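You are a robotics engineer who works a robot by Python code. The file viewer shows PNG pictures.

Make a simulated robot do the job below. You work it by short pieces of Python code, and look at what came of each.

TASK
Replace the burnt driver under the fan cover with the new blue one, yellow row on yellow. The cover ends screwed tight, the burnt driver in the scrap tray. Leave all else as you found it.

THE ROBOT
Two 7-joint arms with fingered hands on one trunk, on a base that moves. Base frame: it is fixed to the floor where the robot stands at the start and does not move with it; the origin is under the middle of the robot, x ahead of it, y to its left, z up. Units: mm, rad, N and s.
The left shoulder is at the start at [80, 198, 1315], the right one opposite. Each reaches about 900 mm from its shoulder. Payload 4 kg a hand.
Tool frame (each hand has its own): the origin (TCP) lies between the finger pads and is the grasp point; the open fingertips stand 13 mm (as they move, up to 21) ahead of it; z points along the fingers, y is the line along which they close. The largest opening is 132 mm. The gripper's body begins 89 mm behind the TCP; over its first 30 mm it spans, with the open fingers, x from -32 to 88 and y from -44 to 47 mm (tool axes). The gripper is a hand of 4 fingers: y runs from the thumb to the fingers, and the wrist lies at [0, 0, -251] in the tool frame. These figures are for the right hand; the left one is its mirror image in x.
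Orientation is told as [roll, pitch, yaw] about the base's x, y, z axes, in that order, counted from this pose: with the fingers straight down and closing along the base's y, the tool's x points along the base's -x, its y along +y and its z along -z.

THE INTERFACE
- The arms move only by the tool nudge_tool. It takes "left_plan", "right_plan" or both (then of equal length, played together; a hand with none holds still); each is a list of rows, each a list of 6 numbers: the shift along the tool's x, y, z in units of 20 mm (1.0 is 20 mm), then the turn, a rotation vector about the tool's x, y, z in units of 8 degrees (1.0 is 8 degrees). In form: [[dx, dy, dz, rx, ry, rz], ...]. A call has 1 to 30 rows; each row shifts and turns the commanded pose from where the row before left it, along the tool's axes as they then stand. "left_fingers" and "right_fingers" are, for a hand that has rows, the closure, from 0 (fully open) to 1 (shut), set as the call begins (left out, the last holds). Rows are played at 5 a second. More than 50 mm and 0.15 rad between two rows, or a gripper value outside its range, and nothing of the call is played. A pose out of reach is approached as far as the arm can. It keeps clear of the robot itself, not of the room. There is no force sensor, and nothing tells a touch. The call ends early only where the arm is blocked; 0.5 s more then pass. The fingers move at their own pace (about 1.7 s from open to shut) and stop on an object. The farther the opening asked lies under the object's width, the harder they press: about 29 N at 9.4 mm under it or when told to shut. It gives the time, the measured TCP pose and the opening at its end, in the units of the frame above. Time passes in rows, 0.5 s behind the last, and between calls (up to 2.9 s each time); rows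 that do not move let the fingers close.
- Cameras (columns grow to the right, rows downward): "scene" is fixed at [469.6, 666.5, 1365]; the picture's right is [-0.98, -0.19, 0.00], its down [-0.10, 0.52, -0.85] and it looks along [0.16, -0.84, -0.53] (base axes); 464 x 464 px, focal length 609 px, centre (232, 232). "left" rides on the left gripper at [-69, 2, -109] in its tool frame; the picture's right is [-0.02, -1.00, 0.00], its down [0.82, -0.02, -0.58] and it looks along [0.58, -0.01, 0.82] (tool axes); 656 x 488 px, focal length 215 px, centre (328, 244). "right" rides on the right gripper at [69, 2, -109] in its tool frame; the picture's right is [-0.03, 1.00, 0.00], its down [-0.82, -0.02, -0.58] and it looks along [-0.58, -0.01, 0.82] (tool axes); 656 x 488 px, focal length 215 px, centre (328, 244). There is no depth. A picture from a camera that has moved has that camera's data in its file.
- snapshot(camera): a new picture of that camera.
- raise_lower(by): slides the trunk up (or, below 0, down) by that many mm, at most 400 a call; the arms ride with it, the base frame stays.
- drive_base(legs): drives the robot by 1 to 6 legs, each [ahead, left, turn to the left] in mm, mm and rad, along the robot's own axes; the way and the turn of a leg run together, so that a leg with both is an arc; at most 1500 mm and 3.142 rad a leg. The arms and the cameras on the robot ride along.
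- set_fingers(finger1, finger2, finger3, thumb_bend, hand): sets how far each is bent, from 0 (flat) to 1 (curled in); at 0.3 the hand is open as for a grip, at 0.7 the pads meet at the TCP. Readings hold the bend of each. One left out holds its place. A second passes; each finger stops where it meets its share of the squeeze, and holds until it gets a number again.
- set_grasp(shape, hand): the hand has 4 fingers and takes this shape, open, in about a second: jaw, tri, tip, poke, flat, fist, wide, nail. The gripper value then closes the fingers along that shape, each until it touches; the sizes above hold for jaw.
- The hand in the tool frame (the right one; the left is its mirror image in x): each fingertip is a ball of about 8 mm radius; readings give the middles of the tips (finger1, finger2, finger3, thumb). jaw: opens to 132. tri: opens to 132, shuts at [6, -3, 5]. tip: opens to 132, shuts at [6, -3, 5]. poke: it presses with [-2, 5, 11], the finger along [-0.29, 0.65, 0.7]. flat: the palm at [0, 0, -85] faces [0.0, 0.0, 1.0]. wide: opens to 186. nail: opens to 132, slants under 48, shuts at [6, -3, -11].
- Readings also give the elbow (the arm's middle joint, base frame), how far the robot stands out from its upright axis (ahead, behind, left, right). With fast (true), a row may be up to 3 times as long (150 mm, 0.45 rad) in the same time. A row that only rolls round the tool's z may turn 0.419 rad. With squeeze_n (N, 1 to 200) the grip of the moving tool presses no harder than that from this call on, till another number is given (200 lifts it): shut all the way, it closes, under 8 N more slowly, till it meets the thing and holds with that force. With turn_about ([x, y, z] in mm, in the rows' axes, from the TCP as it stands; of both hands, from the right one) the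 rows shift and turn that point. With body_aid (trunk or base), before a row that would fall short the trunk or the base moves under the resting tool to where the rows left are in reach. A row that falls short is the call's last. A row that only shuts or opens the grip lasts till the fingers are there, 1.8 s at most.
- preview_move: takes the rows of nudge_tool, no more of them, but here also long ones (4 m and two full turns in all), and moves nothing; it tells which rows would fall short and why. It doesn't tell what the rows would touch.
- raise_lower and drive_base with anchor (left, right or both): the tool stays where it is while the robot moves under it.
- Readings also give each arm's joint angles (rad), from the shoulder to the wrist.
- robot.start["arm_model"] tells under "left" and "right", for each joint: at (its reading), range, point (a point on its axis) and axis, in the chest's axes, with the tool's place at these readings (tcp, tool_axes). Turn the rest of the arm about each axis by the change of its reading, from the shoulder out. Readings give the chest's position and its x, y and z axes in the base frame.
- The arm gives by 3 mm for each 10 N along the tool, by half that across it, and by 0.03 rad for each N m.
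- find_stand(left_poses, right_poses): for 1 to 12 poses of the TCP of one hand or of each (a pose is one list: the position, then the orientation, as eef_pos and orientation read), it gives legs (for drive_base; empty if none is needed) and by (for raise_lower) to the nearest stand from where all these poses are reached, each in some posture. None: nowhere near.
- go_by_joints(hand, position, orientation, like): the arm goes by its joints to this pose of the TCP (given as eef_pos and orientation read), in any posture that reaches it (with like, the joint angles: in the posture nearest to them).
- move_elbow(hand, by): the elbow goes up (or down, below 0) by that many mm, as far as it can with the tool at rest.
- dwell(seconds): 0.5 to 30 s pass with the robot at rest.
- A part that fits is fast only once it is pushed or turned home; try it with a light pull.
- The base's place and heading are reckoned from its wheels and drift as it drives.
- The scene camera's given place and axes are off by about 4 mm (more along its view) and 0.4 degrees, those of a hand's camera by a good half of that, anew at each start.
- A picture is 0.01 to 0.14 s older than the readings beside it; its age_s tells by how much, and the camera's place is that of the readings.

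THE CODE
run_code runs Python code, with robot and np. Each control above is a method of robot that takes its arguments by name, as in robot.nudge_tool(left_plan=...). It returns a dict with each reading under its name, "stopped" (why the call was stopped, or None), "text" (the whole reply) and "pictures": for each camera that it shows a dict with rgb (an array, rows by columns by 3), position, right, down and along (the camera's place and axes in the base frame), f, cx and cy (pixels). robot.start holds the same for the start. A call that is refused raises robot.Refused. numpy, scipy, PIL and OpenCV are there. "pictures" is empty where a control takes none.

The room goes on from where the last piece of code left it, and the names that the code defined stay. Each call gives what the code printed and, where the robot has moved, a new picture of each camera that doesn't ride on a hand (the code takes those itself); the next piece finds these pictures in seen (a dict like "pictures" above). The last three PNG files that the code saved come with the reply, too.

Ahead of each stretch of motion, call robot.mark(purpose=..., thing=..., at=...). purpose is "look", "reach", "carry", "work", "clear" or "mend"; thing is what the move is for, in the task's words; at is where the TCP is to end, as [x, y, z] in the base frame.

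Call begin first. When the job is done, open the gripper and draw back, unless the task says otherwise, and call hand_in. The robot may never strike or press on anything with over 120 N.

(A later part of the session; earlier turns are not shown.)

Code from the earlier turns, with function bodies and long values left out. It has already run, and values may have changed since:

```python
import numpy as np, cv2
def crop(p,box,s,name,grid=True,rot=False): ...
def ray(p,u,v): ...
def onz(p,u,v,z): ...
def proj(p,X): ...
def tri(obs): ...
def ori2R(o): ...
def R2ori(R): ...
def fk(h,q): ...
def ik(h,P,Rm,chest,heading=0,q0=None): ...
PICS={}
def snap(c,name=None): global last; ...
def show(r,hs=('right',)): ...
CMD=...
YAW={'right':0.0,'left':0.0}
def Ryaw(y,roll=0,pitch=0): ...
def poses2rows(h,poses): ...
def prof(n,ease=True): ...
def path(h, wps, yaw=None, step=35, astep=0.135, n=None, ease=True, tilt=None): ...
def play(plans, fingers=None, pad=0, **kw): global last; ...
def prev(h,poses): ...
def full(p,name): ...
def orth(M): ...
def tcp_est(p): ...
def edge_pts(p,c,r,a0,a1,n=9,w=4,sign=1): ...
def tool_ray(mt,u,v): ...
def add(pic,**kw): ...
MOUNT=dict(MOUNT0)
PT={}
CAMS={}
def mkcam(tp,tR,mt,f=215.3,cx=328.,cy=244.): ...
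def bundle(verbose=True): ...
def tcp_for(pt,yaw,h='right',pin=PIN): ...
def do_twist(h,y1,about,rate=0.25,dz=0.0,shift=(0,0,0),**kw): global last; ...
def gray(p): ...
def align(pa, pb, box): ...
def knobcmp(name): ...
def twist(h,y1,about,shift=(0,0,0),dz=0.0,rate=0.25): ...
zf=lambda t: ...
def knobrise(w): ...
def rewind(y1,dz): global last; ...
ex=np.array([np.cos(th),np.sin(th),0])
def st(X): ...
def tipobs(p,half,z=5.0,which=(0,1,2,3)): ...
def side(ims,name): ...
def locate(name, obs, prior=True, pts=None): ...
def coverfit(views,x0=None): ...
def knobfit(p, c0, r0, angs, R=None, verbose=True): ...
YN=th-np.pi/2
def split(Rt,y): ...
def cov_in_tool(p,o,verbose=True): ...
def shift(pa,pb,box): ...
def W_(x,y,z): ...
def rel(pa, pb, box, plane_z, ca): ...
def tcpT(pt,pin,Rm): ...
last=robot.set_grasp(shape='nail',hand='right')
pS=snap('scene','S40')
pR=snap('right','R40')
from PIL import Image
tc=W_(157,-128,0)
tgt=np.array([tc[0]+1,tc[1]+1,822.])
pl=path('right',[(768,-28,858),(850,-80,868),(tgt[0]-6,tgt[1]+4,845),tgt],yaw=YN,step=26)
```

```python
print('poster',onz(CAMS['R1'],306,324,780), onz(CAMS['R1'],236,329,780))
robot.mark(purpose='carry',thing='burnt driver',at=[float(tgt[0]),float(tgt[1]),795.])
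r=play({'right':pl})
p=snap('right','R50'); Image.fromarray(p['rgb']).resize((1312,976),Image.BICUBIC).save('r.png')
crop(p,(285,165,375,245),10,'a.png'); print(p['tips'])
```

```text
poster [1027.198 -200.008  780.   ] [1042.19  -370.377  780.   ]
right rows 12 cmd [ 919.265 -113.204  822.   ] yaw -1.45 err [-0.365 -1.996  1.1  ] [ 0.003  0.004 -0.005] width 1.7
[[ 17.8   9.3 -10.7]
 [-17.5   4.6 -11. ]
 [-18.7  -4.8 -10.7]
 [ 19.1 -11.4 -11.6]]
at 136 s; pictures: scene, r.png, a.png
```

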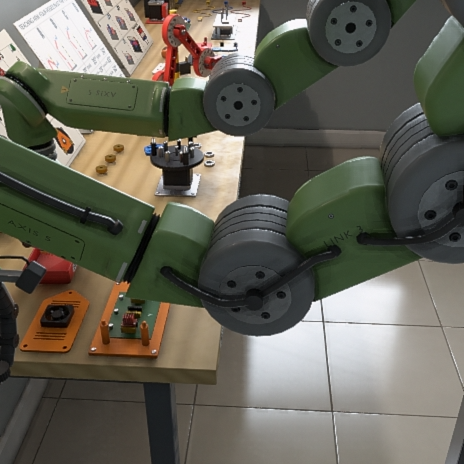

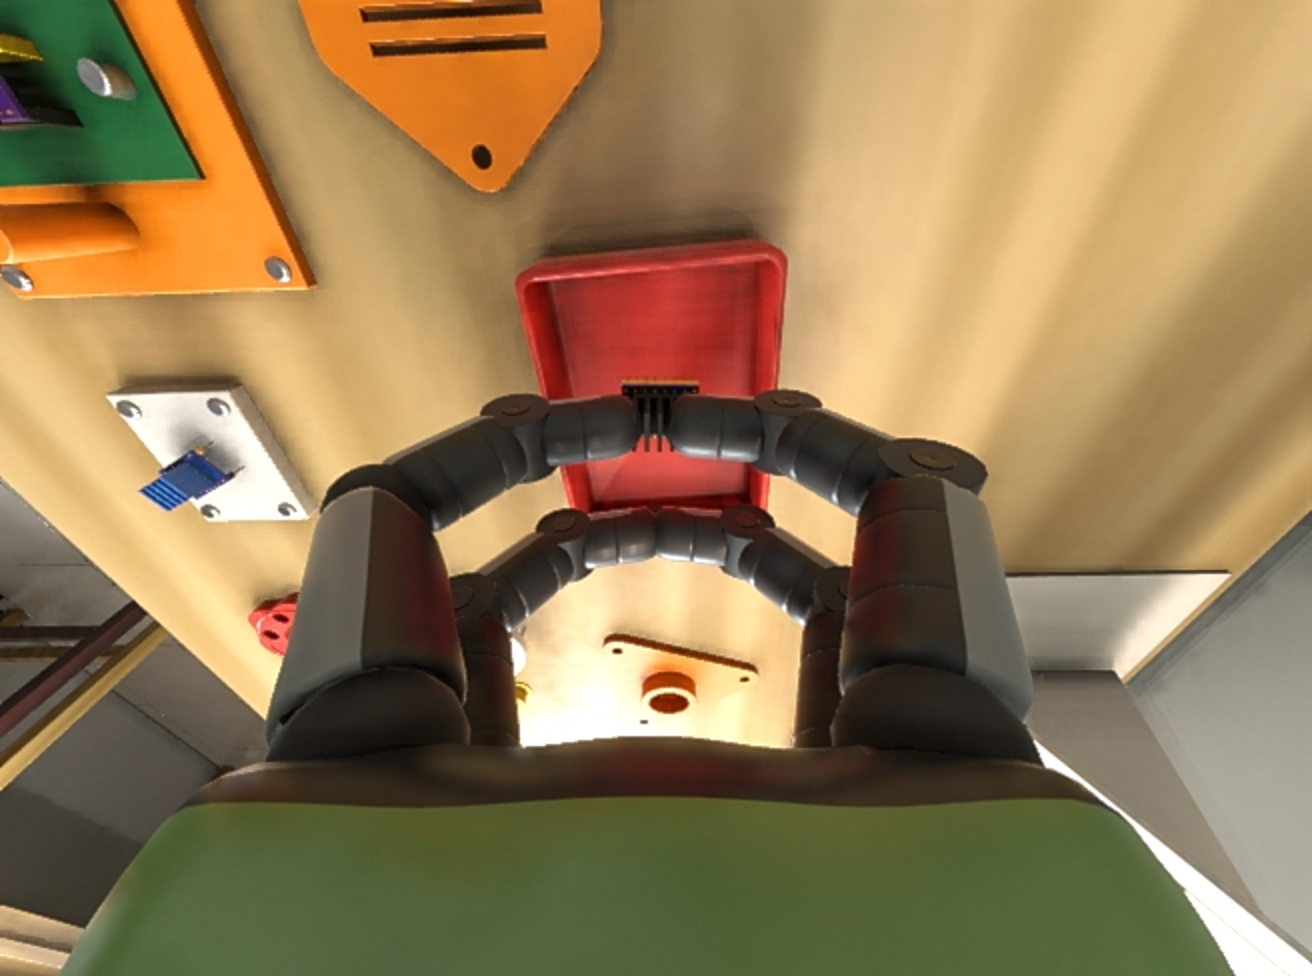

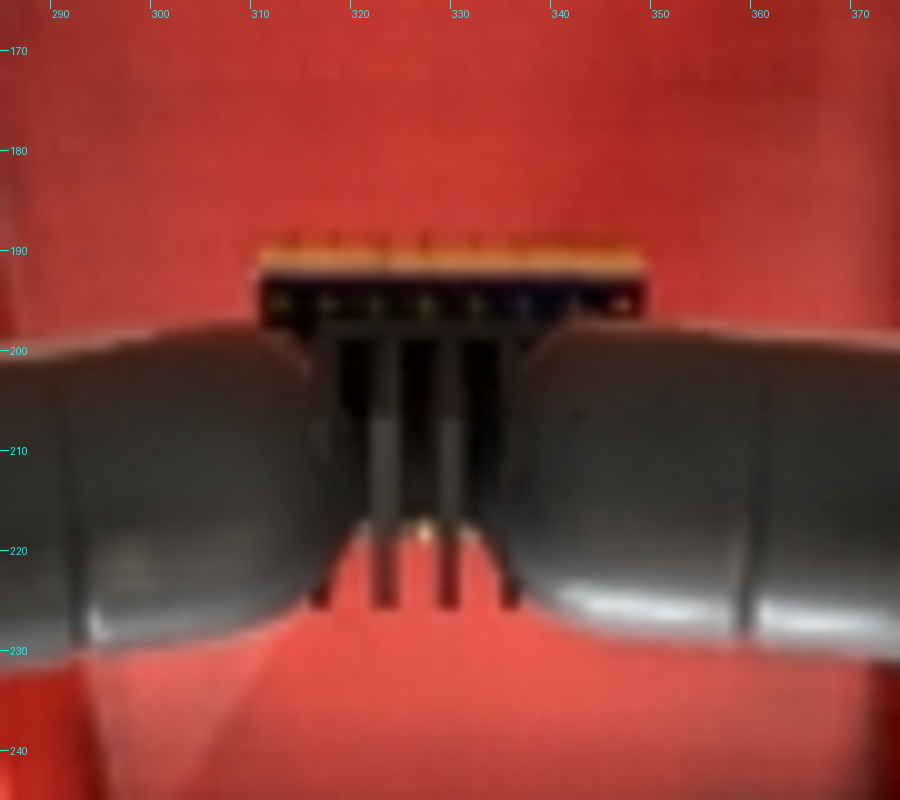

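```python
p=PICS['R50']; b=tcp_est(p); c=mkcam(b[0],b[1],MOUNT['right'])
for k in ['bFR','bNR','sNL','sFL','sNR','sFR','cZ','gFR']: print(k,proj(c,PT[k]))
crop(p,(245,110,405,270),6,'a.png')
crop(p,(45,180,175,275),8,'b.png')
crop(PICS['R1'],(305,268,385,325),12,'c.png')
```

```text
bFR [138.331 133.256]
bNR [  6.831 137.651]
sNL [ 63.399 203.845]
sFL [108.449 202.515]
sNR [104.375 254.909]
sFR [143.16  254.177]
cZ [46.192 35.974]
gFR [99.43  86.682]
at 136 s; pictures: a.png, b.png, c.png
```

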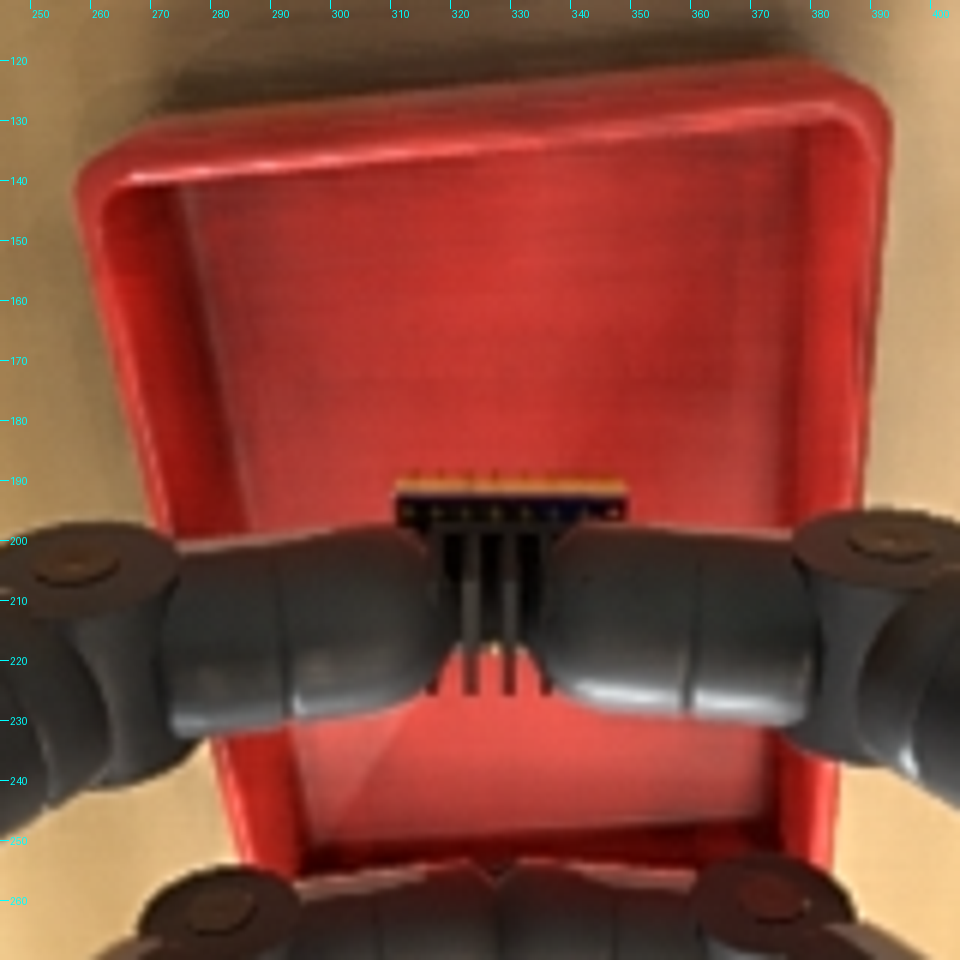

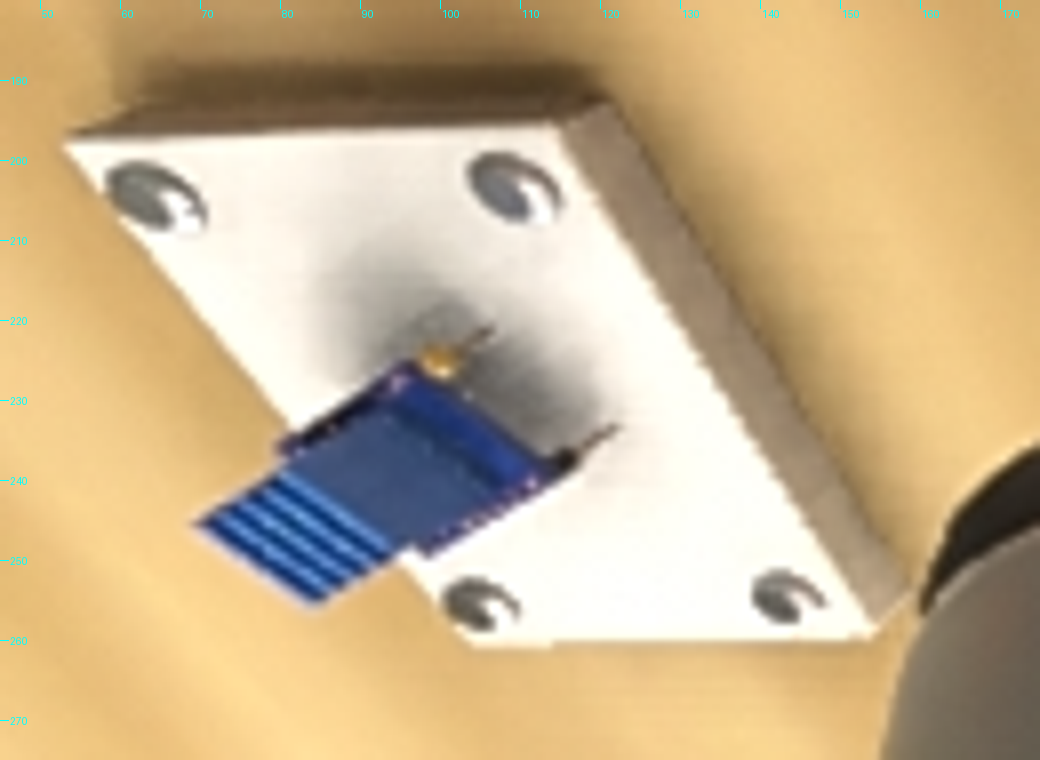

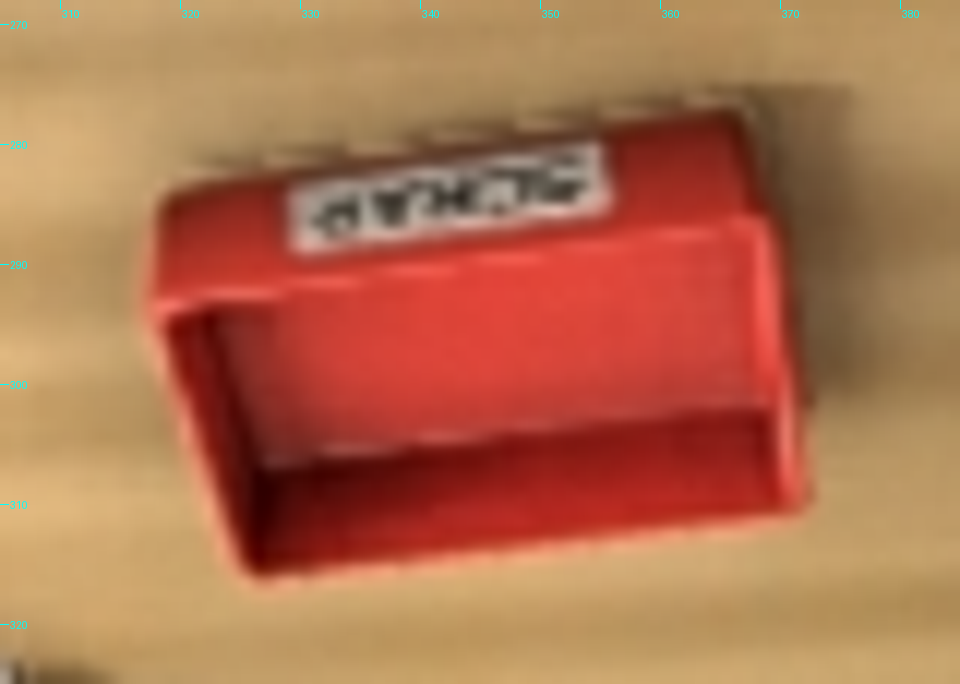

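```python
c50=locate('R50',{'bFR':(138.8,134.7),'sNL':(64.3,204.6),'sFL':(109.1,203.4),'sNR':(104.9,255.3),'sFR':(143.4,254.4)})
c1=CAMS['R1']
print('rim NL',tri([(c50,259.5,141.0),(c1,368.8,286.2)]))
print('rim FL',tri([(c50,391.5,126.5),(c1,371.5,310.3)]))
print('floor FR',tri([(c50,375,246.5),(c1,326.5,306.8)]))
for uv in [(257.5,141),(393.5,128),(284,252),(384,250)]: print(st(onz(c50,*uv,805)))
for uv in [(275,141),(380,132),(296,251),(375,246.5)]: print(st(onz(c50,*uv,783)))
print(st(c50['tp']))
# held driver
def intool(p,u,v,d,cam='right'):
    t,M=MOUNT[cam]; return t+d*(M@np.array([(u-328)/215.3,(v-244)/215.3,1]))
d=215.3*7*2.54/(347.3-313); print(d,intool(p,330.2,195.3,d))
```

```text
R50 tp [ 919.128 -114.467  824.573] ori [-0.004  0.003 -1.456] d [ 0.374  0.838  0.417 -0.032  0.324 -0.125] res [ 0.  -0.1 -0.   0.  -0.1 -0.1  0.   0.   0.1  0.2]
rim NL (array([877.161, -69.683, 806.091]), [array([-0.8, -2.3]), array([-0.6,  0.2])])
rim FL (array([947.763, -57.331, 805.455]), [array([-0. , -0.4]), array([-0.1,  0. ])])
floor FR (array([ 962.691, -150.097,  783.365]), [array([-0.4, -0.8]), array([-0.2,  0.3])])
[120.327 -80.119 805.   ]
[194.474 -76.076 805.   ]
[ 123.485 -157.224  805.   ]
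[ 198.97  -157.578  805.   ]
[124.868 -83.958 783.   ]
[192.067 -80.86  783.   ]
[ 128.019 -172.973  783.   ]
[ 197.258 -170.136  783.   ]
[ 157.825 -128.365  824.573]
111.60448979591834 [25.33   1.789 -4.489]
at 136 s; pictures: none, as the robot has not moved
```

```python
for k in ['R35','R36','R37','R38','R39','R41','R42','R43','R44','R45','R46','R47','R48']:
    print(k,PICS[k]['tcp'],np.round(PICS[k]['ori'],3),PICS[k]['tips'].tolist())
ims=[crop(PICS[k],(228,150,428,280),4,'t.png') for k in ['R44','R45','R46','R47']]
W=Image.new('RGB',(1600,1040))
for i,im in enumerate(ims): W.paste(im,((i%2)*800,(i//2)*520))
W.save('a.png')
import os; os.remove('t.png')
```

```text
R35 [749.1 -23.6 847.5] [ 0.003  0.    -1.451] [[18.0, 38.6, 5.5], [-18.2, 37.5, 5.6], [-17.6, -37.4, 5.3], [19.2, -37.8, 4.8]]
R36 [746.7 -24.2 816.6] [ 0.    -0.001 -1.451] [[18.6, 25.2, 4.8], [-18.7, 25.7, 5.3], [-17.6, -25.0, 5.8], [18.9, -24.8, 4.7]]
R37 [745.8 -24.  814.9] [ 0.002 -0.001 -1.451] [[18.8, 13.7, 8.1], [-18.7, 25.7, 5.3], [-17.6, -25.0, 5.8], [17.7, -10.0, 4.6]]
R38 [747.5 -23.8 841.8] [ 0.002  0.001 -1.451] [[17.9, 4.6, 3.7], [-18.7, 25.7, 5.3], [-17.6, -25.0, 5.8], [17.7, -10.0, 4.6]]
R39 [745.4 -24.7 813.8] [ 0.089  0.003 -1.453] [[17.2, 23.9, 5.2], [-18.7, 25.7, 5.3], [-17.6, -25.0, 5.8], [17.9, -19.5, 4.7]]
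R41 [743.8 -24.5 817.4] [ 0.086  0.    -1.45 ] [[19.3, 17.1, 5.7], [-18.7, 25.7, 5.3], [-17.6, -25.0, 5.8], [18.5, -7.8, 4.9]]
R42 [743.8 -24.5 817.4] [ 0.086  0.    -1.45 ] [[19.3, 17.1, 5.7], [-18.7, 25.7, 5.3], [-17.6, -25.0, 5.8], [18.5, -7.8, 4.9]]
R43 [749.5 -22.7 826.2] [-0.005 -0.539 -1.449] [[18.8, 20.7, -11.7], [-17.7, 20.7, -12.1], [-17.4, -20.0, -12.9], [19.0, -26.7, -10.0]]
R44 [752.2 -23.  805.3] [-0.003 -0.548 -1.451] [[18.2, 22.6, -10.9], [-18.2, 22.2, -10.9], [-18.3, -23.3, -10.9], [17.8, -24.3, -10.3]]
R45 [750.3 -23.6 805.7] [-0.003 -0.546 -1.451] [[18.2, 16.4, -10.6], [-17.4, 9.1, -10.6], [-18.1, -9.0, -10.5], [18.7, -19.9, -10.6]]
R46 [750.3 -23.6 805.7] [-0.003 -0.546 -1.451] [[18.2, 16.4, -10.6], [-17.4, 9.1, -10.6], [-18.1, -9.0, -10.5], [18.7, -19.9, -10.6]]
R47 [748.6 -24.7 810.6] [-0.001 -0.548 -1.451] [[18.8, 12.5, -10.3], [-17.9, 5.1, -12.0], [-18.2, -5.3, -12.2], [20.5, -15.9, -9.5]]
R48 [749.9 -23.4 832. ] [-0.17  -0.543 -1.363] [[18.7, 10.5, -12.1], [-18.3, 5.7, -10.3], [-18.7, -4.8, -10.7], [17.6, -11.4, -13.2]]
at 136 s; pictures: a.png
```

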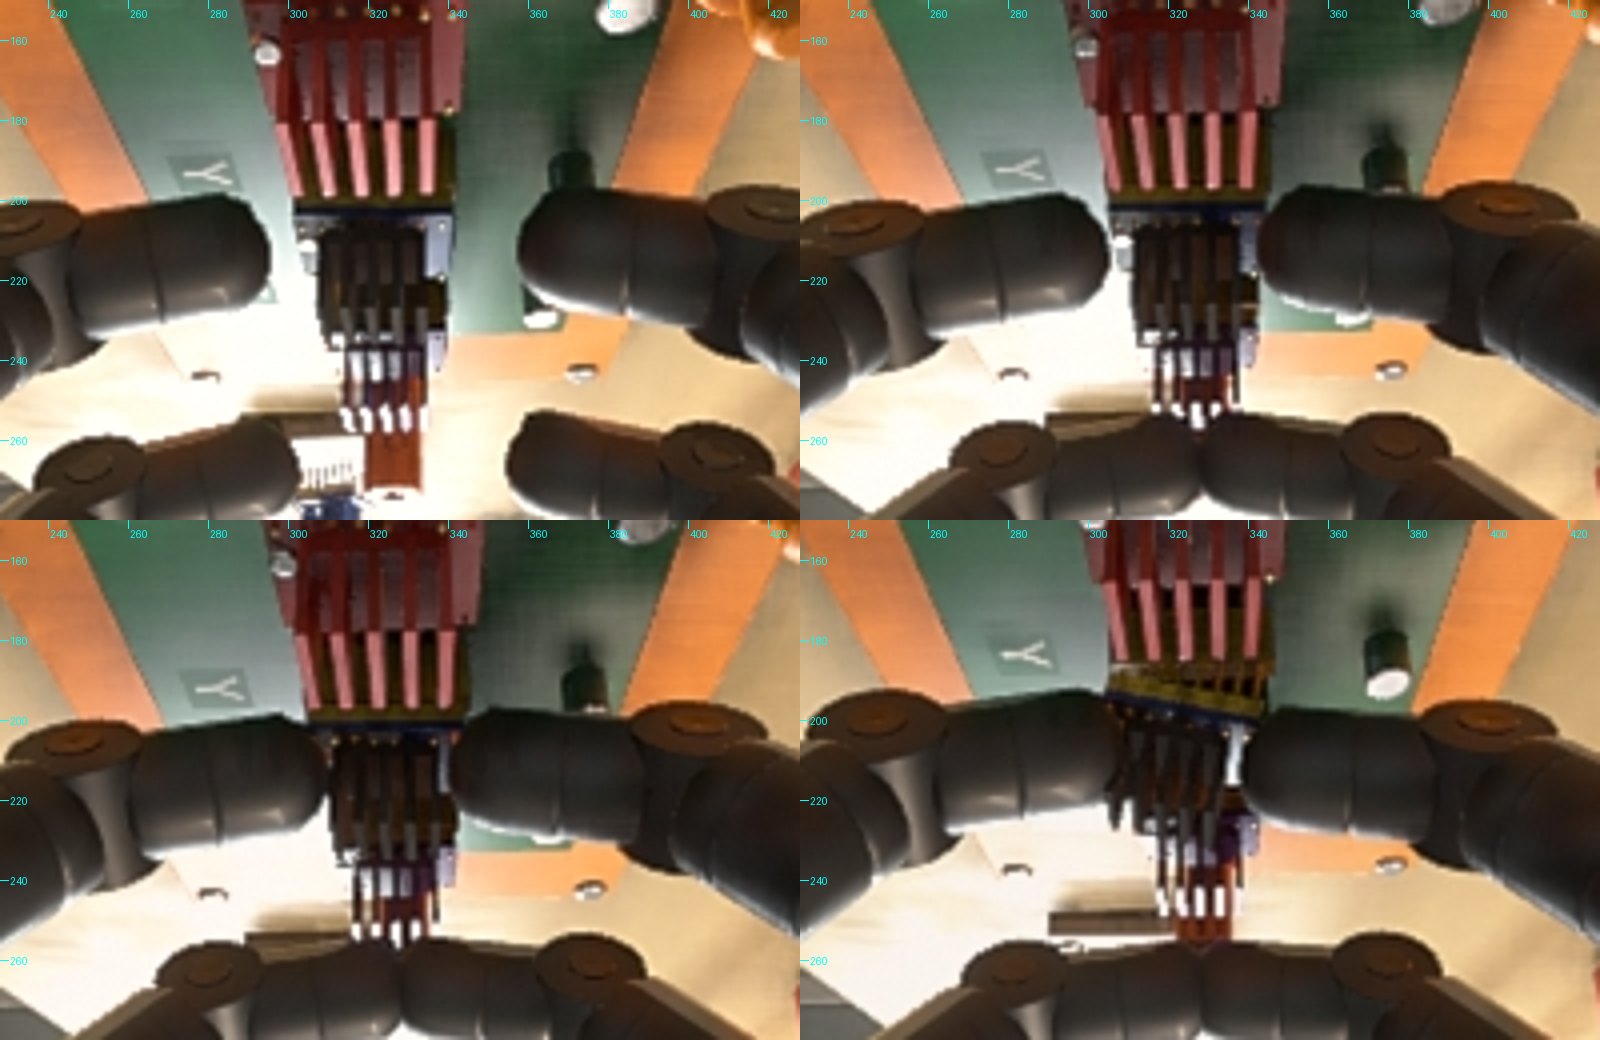

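```python
P0=CMD['right'][0]
dn=P0+2.0*ex+np.array([0,0,797.3-P0[2]])
robot.mark(purpose='carry',thing='burnt driver',at=[float(v) for v in dn])
r=play({'right':path('right',[dn],n=4)})
robot.mark(purpose='clear',thing='burnt driver',at=[float(v) for v in dn])
r=play({'right':([(CMD['right'][0],CMD['right'][1])],YAW['right'])},fingers={'right':0.85})
p=snap('right','R51'); Image.fromarray(p['rgb']).resize((1312,976),Image.BICUBIC).save('r.png')
crop(p,(265,145,395,255),8,'a.png'); print(p['tips'])
```

```text
right rows 4 cmd [ 921.25  -112.963  797.3  ] yaw -1.45 err [-1.45  -0.237  2.4  ] [ 0.002  0.002 -0.004] width 2.0
right rows 1 cmd [ 921.25  -112.963  797.3  ] yaw -1.45 err [-1.55  -0.337  2.3  ] [-0.     0.002 -0.004] width 21.0
[[ 18.3  21.2 -11.5]
 [-17.5  18.6  -9.9]
 [-18.4 -17.5 -10.7]
 [ 19.2 -18.1 -11.7]]
at 139 s; pictures: scene, r.png, a.png
```

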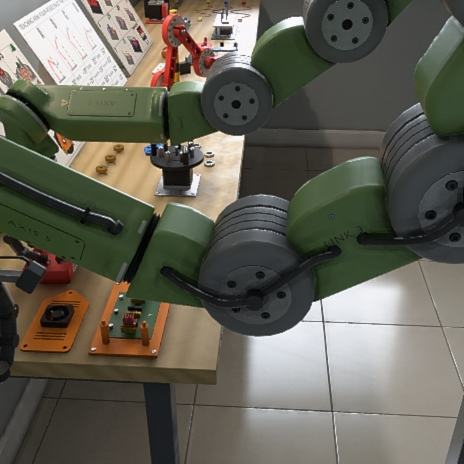

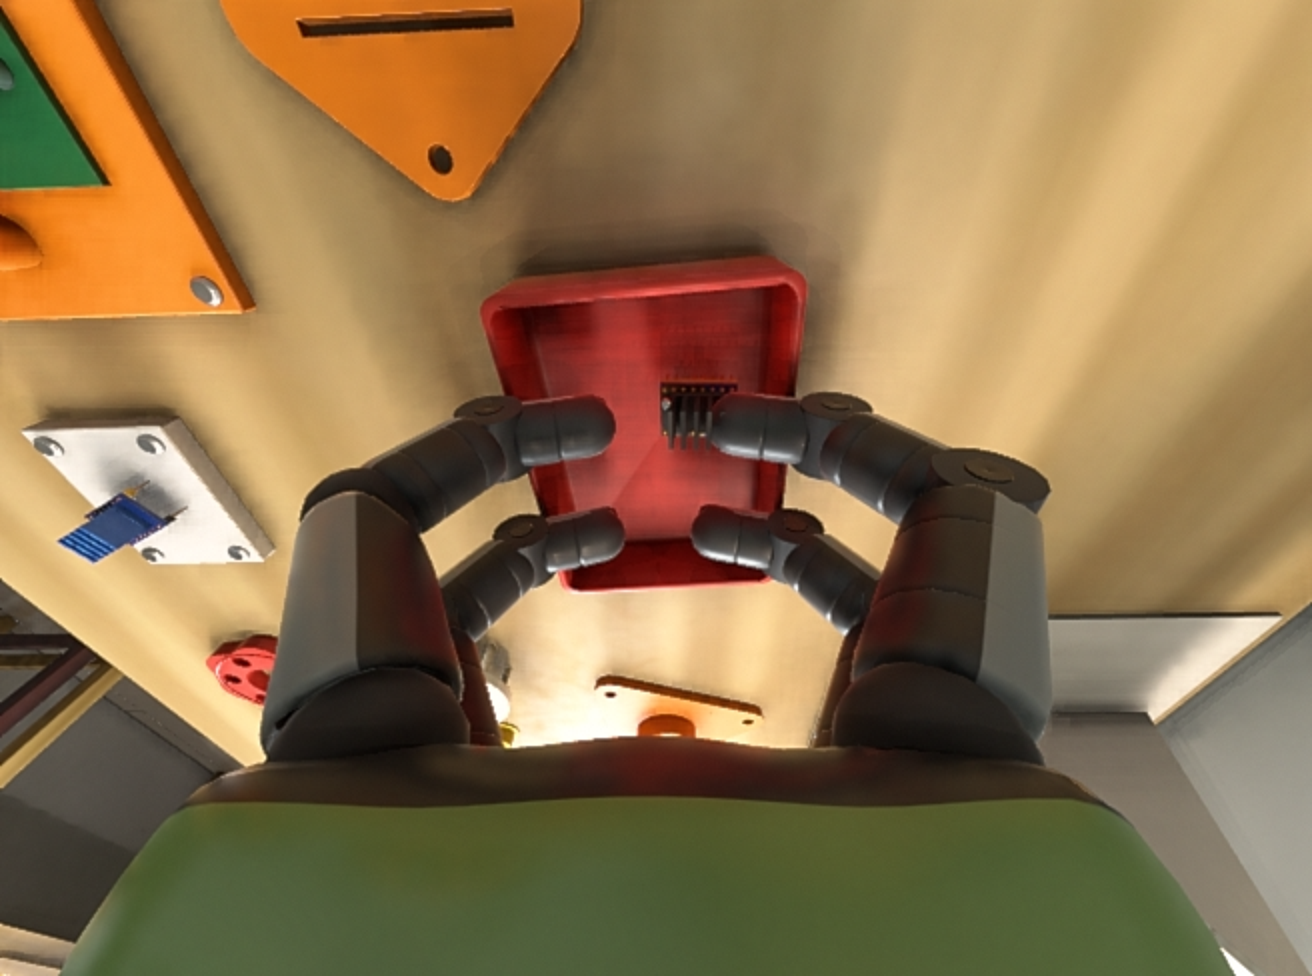

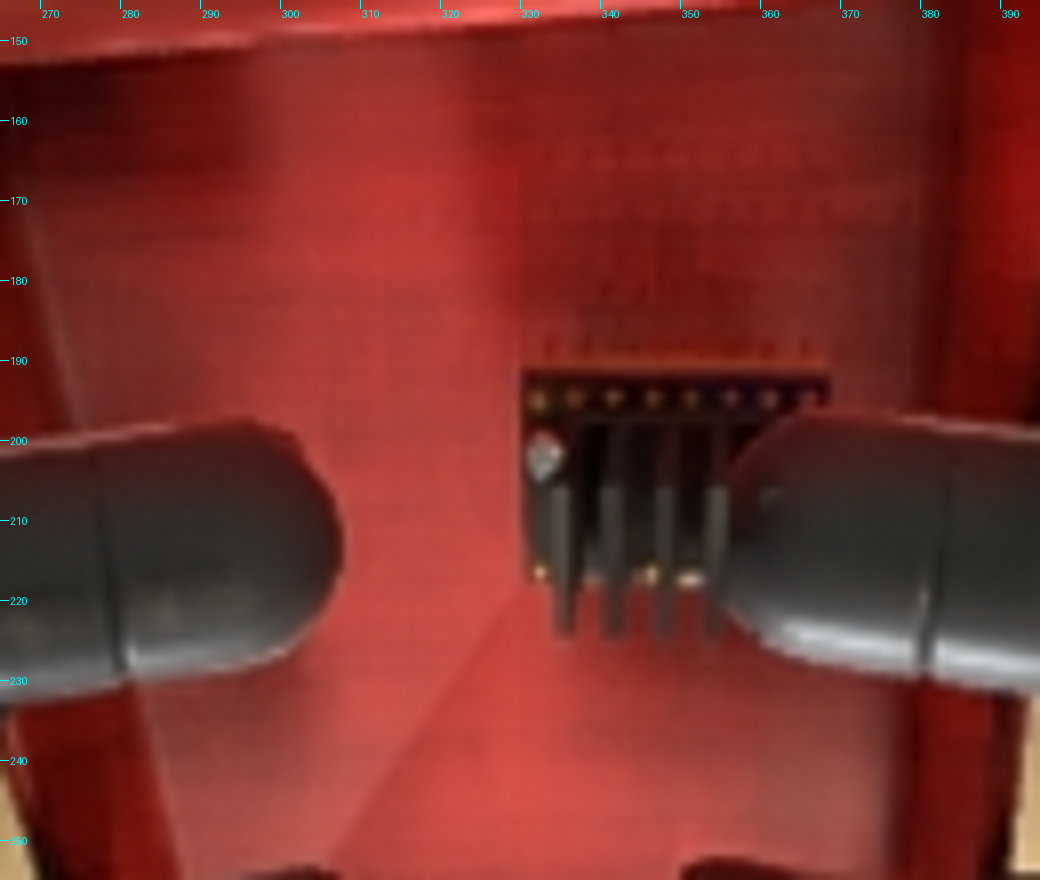

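```python
p=snap('right','R52'); 
a=crop(PICS['R51'],(320,175,390,240),12,'a.png'); b=crop(p,(320,175,390,240),12,'a.png'); 
W=Image.new('RGB',(1680,780)); W.paste(a,(0,0)); W.paste(b,(840,0)); W.save('a.png')
g=(255*np.clip(p['rgb']/255*2.2,0,1)**0.7).astype(np.uint8); crop(g,(320,175,390,240),14,'b.png')
print(p['tips'], last['right_bend'])
pl_=snap('left','L52'); Image.fromarray(pl_['rgb']).resize((1312,976),Image.BICUBIC).save('l.png')
```

```text
[[ 18.3  21.2 -11.5]
 [-17.5  18.6  -9.9]
 [-18.4 -17.5 -10.7]
 [ 19.2 -18.1 -11.7]] [0.67, 0.69, 0.7, 0.55]
at 139 s; pictures: a.png, b.png, l.png
```

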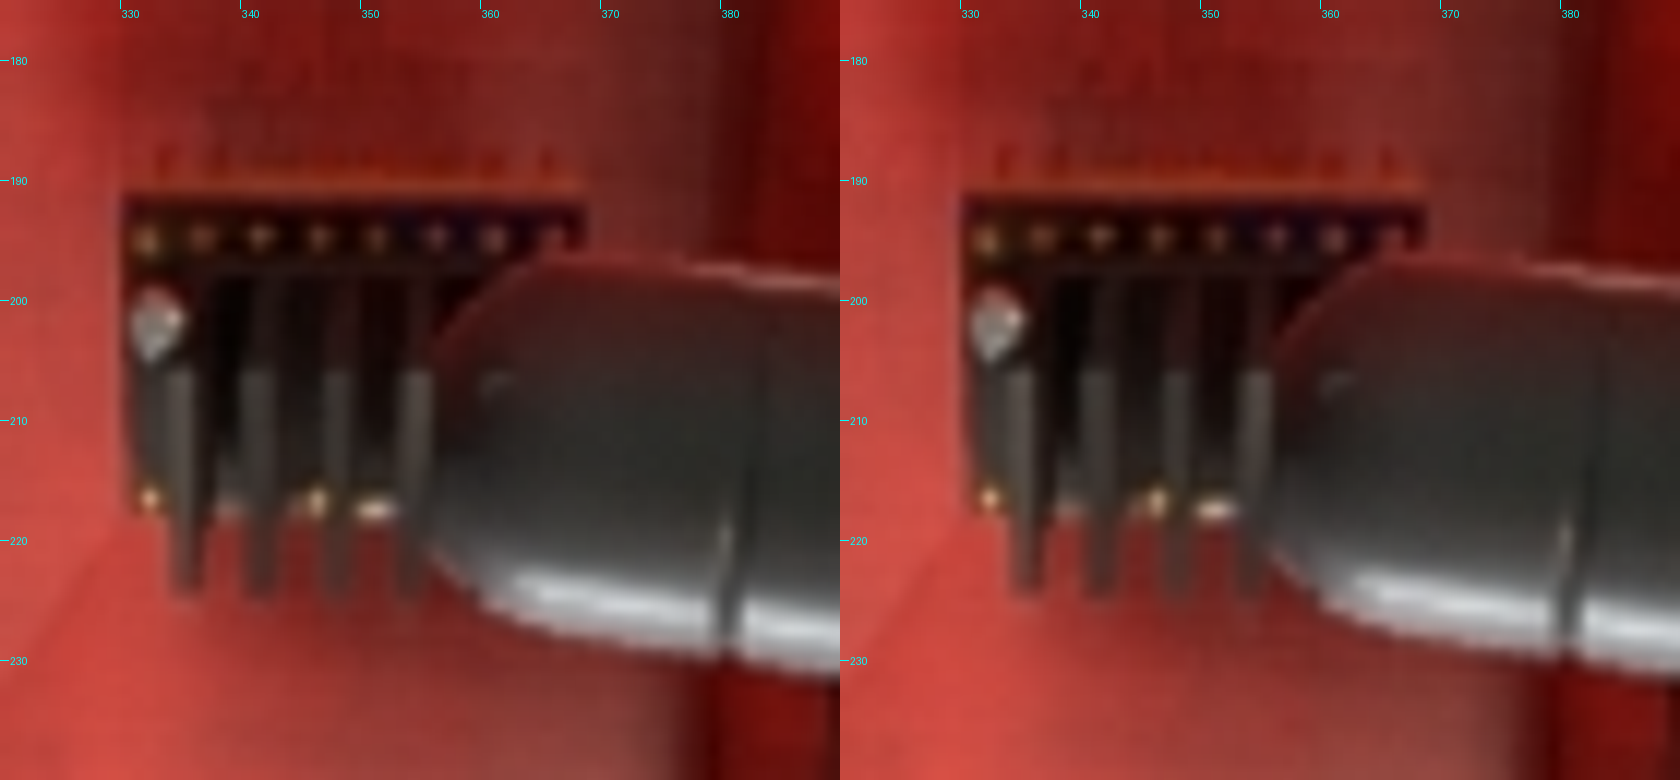

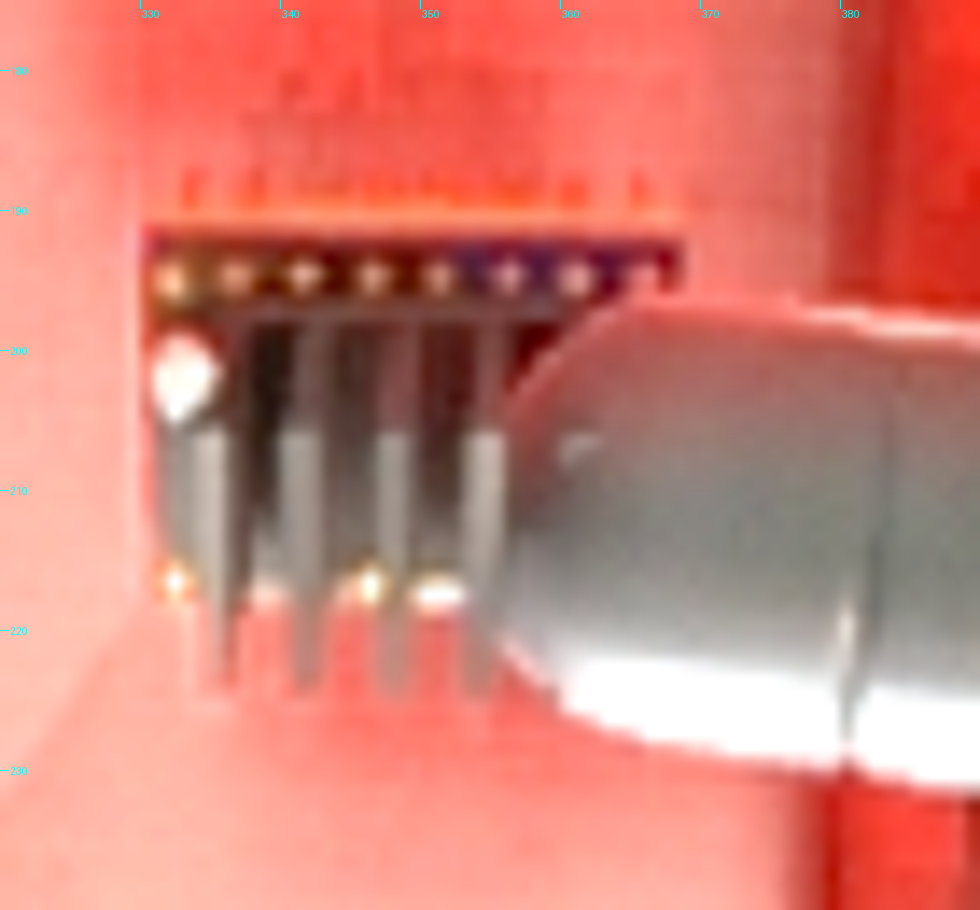

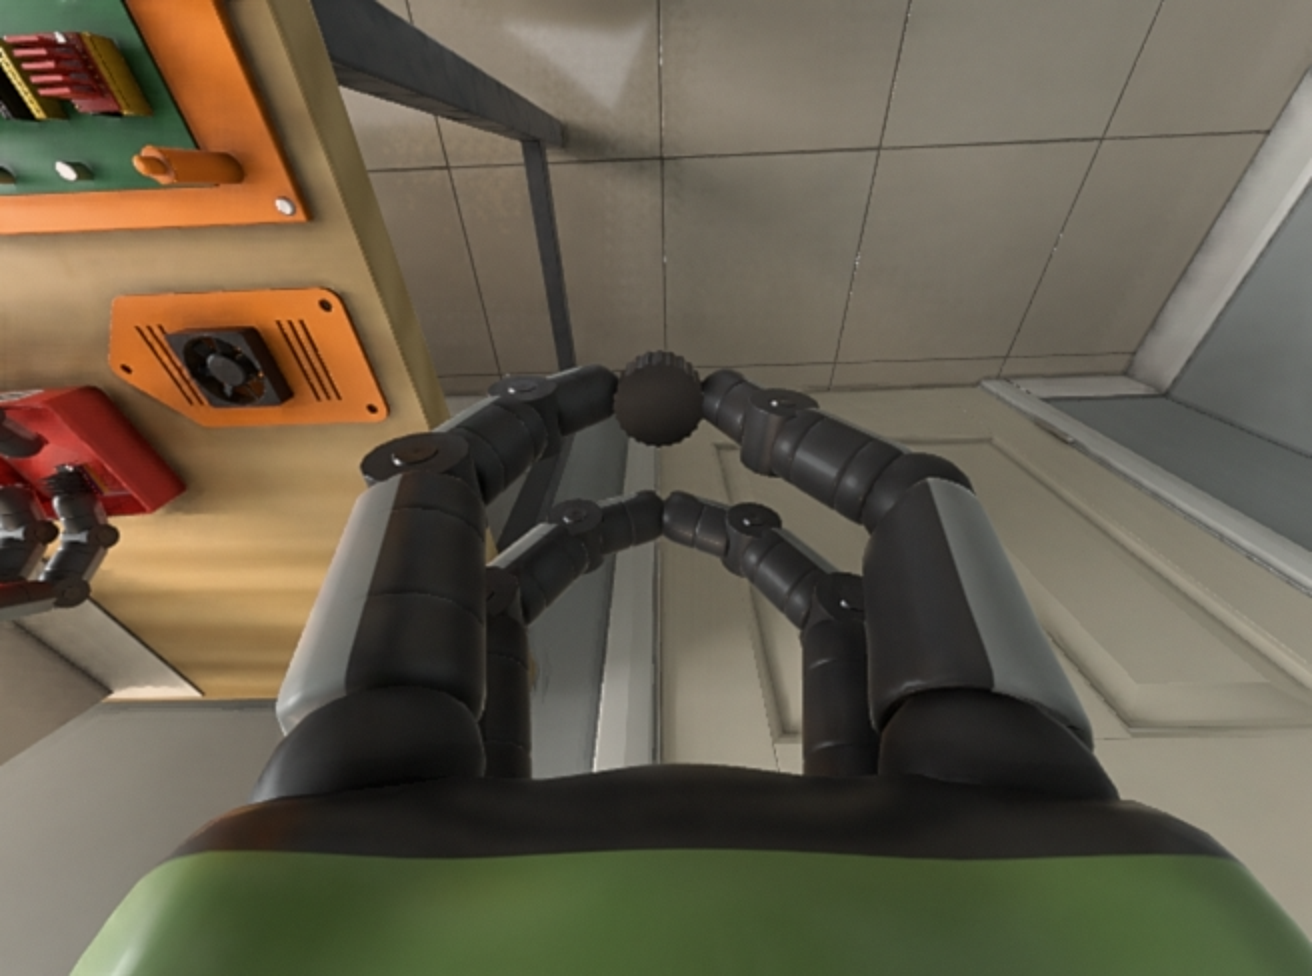

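```python
c52=locate('R52',{'bFR':(102.8,145.8),'sNL':(24.7,222.8),'sFL':(75.2,221.6),'sNR':(76.2,277.6),'sFR':(119.5,276.7)})
for uv in [(240.5,155),(403,141),(281,293)]: print('rim',st(onz(c52,*uv,805.3)))
P0=CMD['right'][0]
m=P0-15.0*ex+np.array([0,0,6.5])
robot.mark(purpose='mend',thing='burnt driver',at=[float(v) for v in m])
r=play({'right':path('right',[P0-4*ex+np.array([0,0,4.5]),m],n=3)})
p=snap('right','R53'); a=crop(p,(265,145,425,265),5,'a.png')
r=robot.set_fingers(finger1=0.55,hand='right'); last=r; print(r['right_fingertips'],r['right_bend'],r['right_eef_pos'])
p=snap('right','R54'); crop(p,(265,145,425,265),7,'b.png')
Image.fromarray(p['rgb']).resize((1312,976),Image.BICUBIC).save('r.png')
```

```text
R52 tp [ 920.471 -112.723  799.434] ori [-0.003  0.003 -1.455] d [ 0.533  0.936 -0.163  0.815  1.335 -0.469] res [ 0.2 -0.3 -0.5  0.6  0.1  0.4  0.2 -0.5 -0.  -0.4]
rim [120.567 -80.136 805.3  ]
rim [194.248 -76.527 805.3  ]
rim [ 124.707 -172.692  805.3  ]
right rows 3 cmd [ 906.36  -114.773  803.8  ] yaw -1.45 err [ 0.04  -0.727  3.4  ] [ 0.002  0.002 -0.004] width 19.4
[[17.9, 29.2, 1.2], [-17.5, 18.6, -9.9], [-18.4, -17.5, -10.7], [18.3, -15.9, -9.4]] [0.58, 0.69, 0.7, 0.55] [906.8, -115.3, 807.7]
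at 143 s; pictures: scene, a.png, b.png, r.png
```

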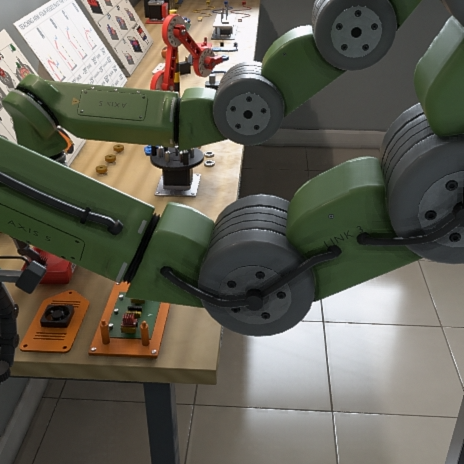

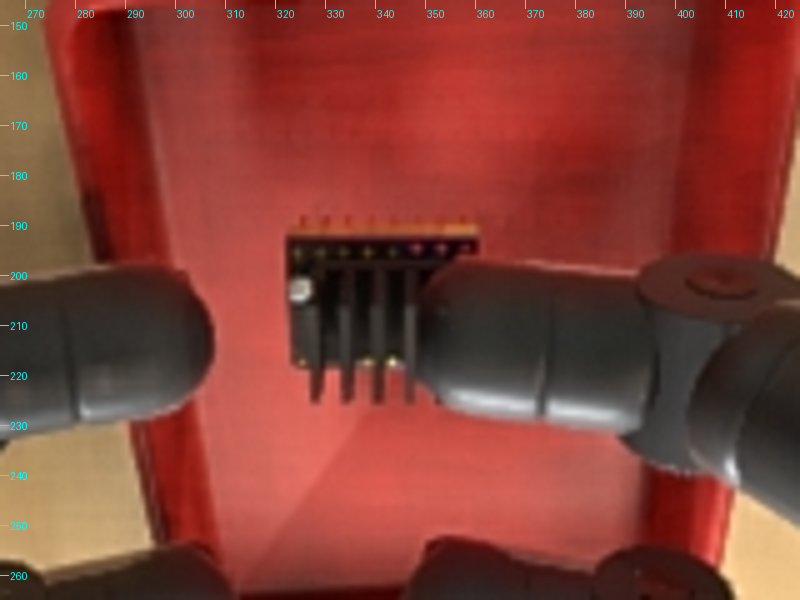

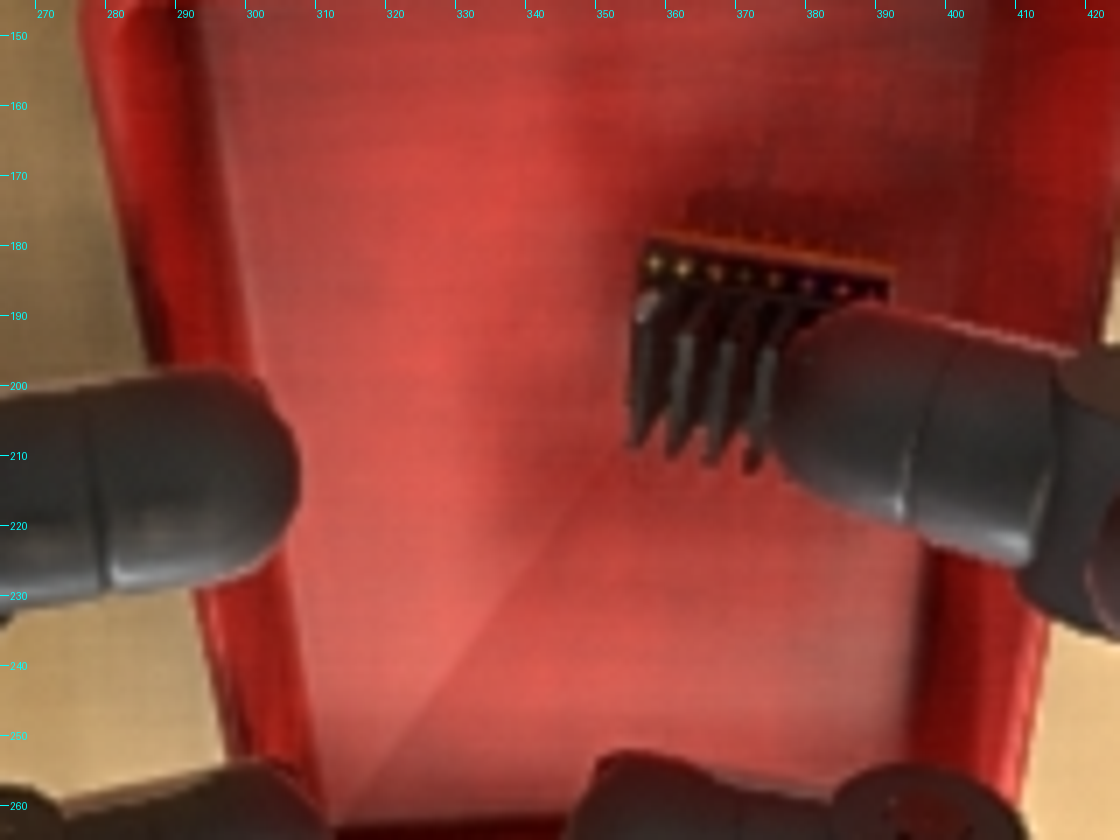

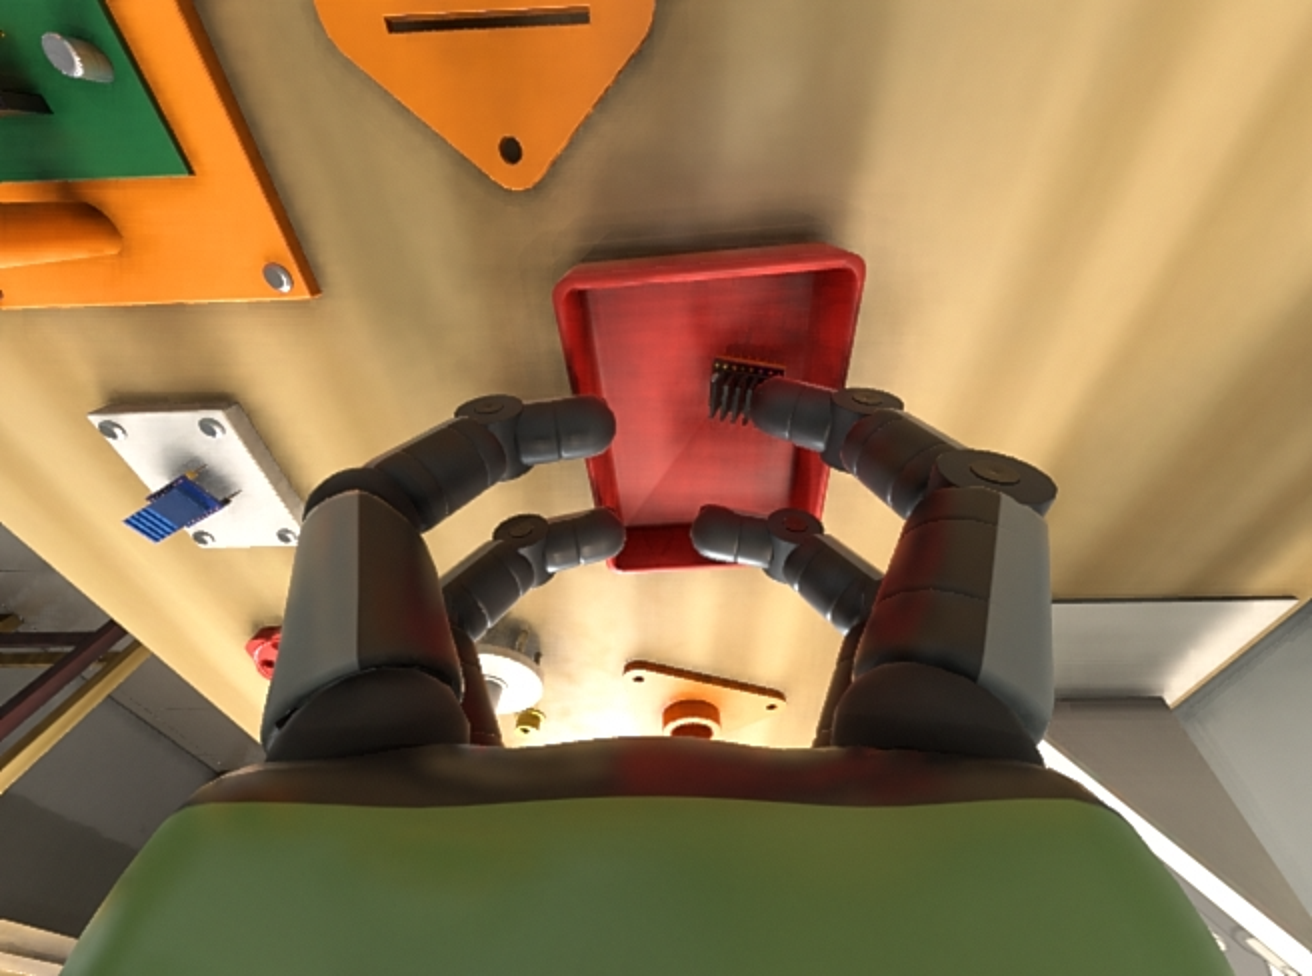

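```python
p=snap('right','R55'); 
def bright(p,k=2.0,gm=0.75): return (255*np.clip(p['rgb']/255*k,0,1)**gm).astype(np.uint8)
crop(bright(p,1.8),(345,168,405,222),16,'a.png')
crop(bright(PICS['R53'],1.8),(312,180,372,234),16,'b.png')
pl_=snap('left','L55'); crop(bright(pl_,1.6),(0,195,90,285),10,'c.png')
print(p['tips'],PICS['R53']['tips'])
r=robot.snapshot(camera='right'); print(r['text'][:1500])
```

```text
[[ 17.9  29.2   1.2]
 [-17.5  18.6  -9.9]
 [-18.4 -17.5 -10.7]
 [ 18.3 -15.9  -9.4]] [[ 18.3  17.2 -10.4]
 [-17.5  18.6  -9.9]
 [-18.4 -17.5 -10.7]
 [ 18.9 -17.8 -10. ]]
taken
at 145 s; pictures: a.png, b.png, c.png
```

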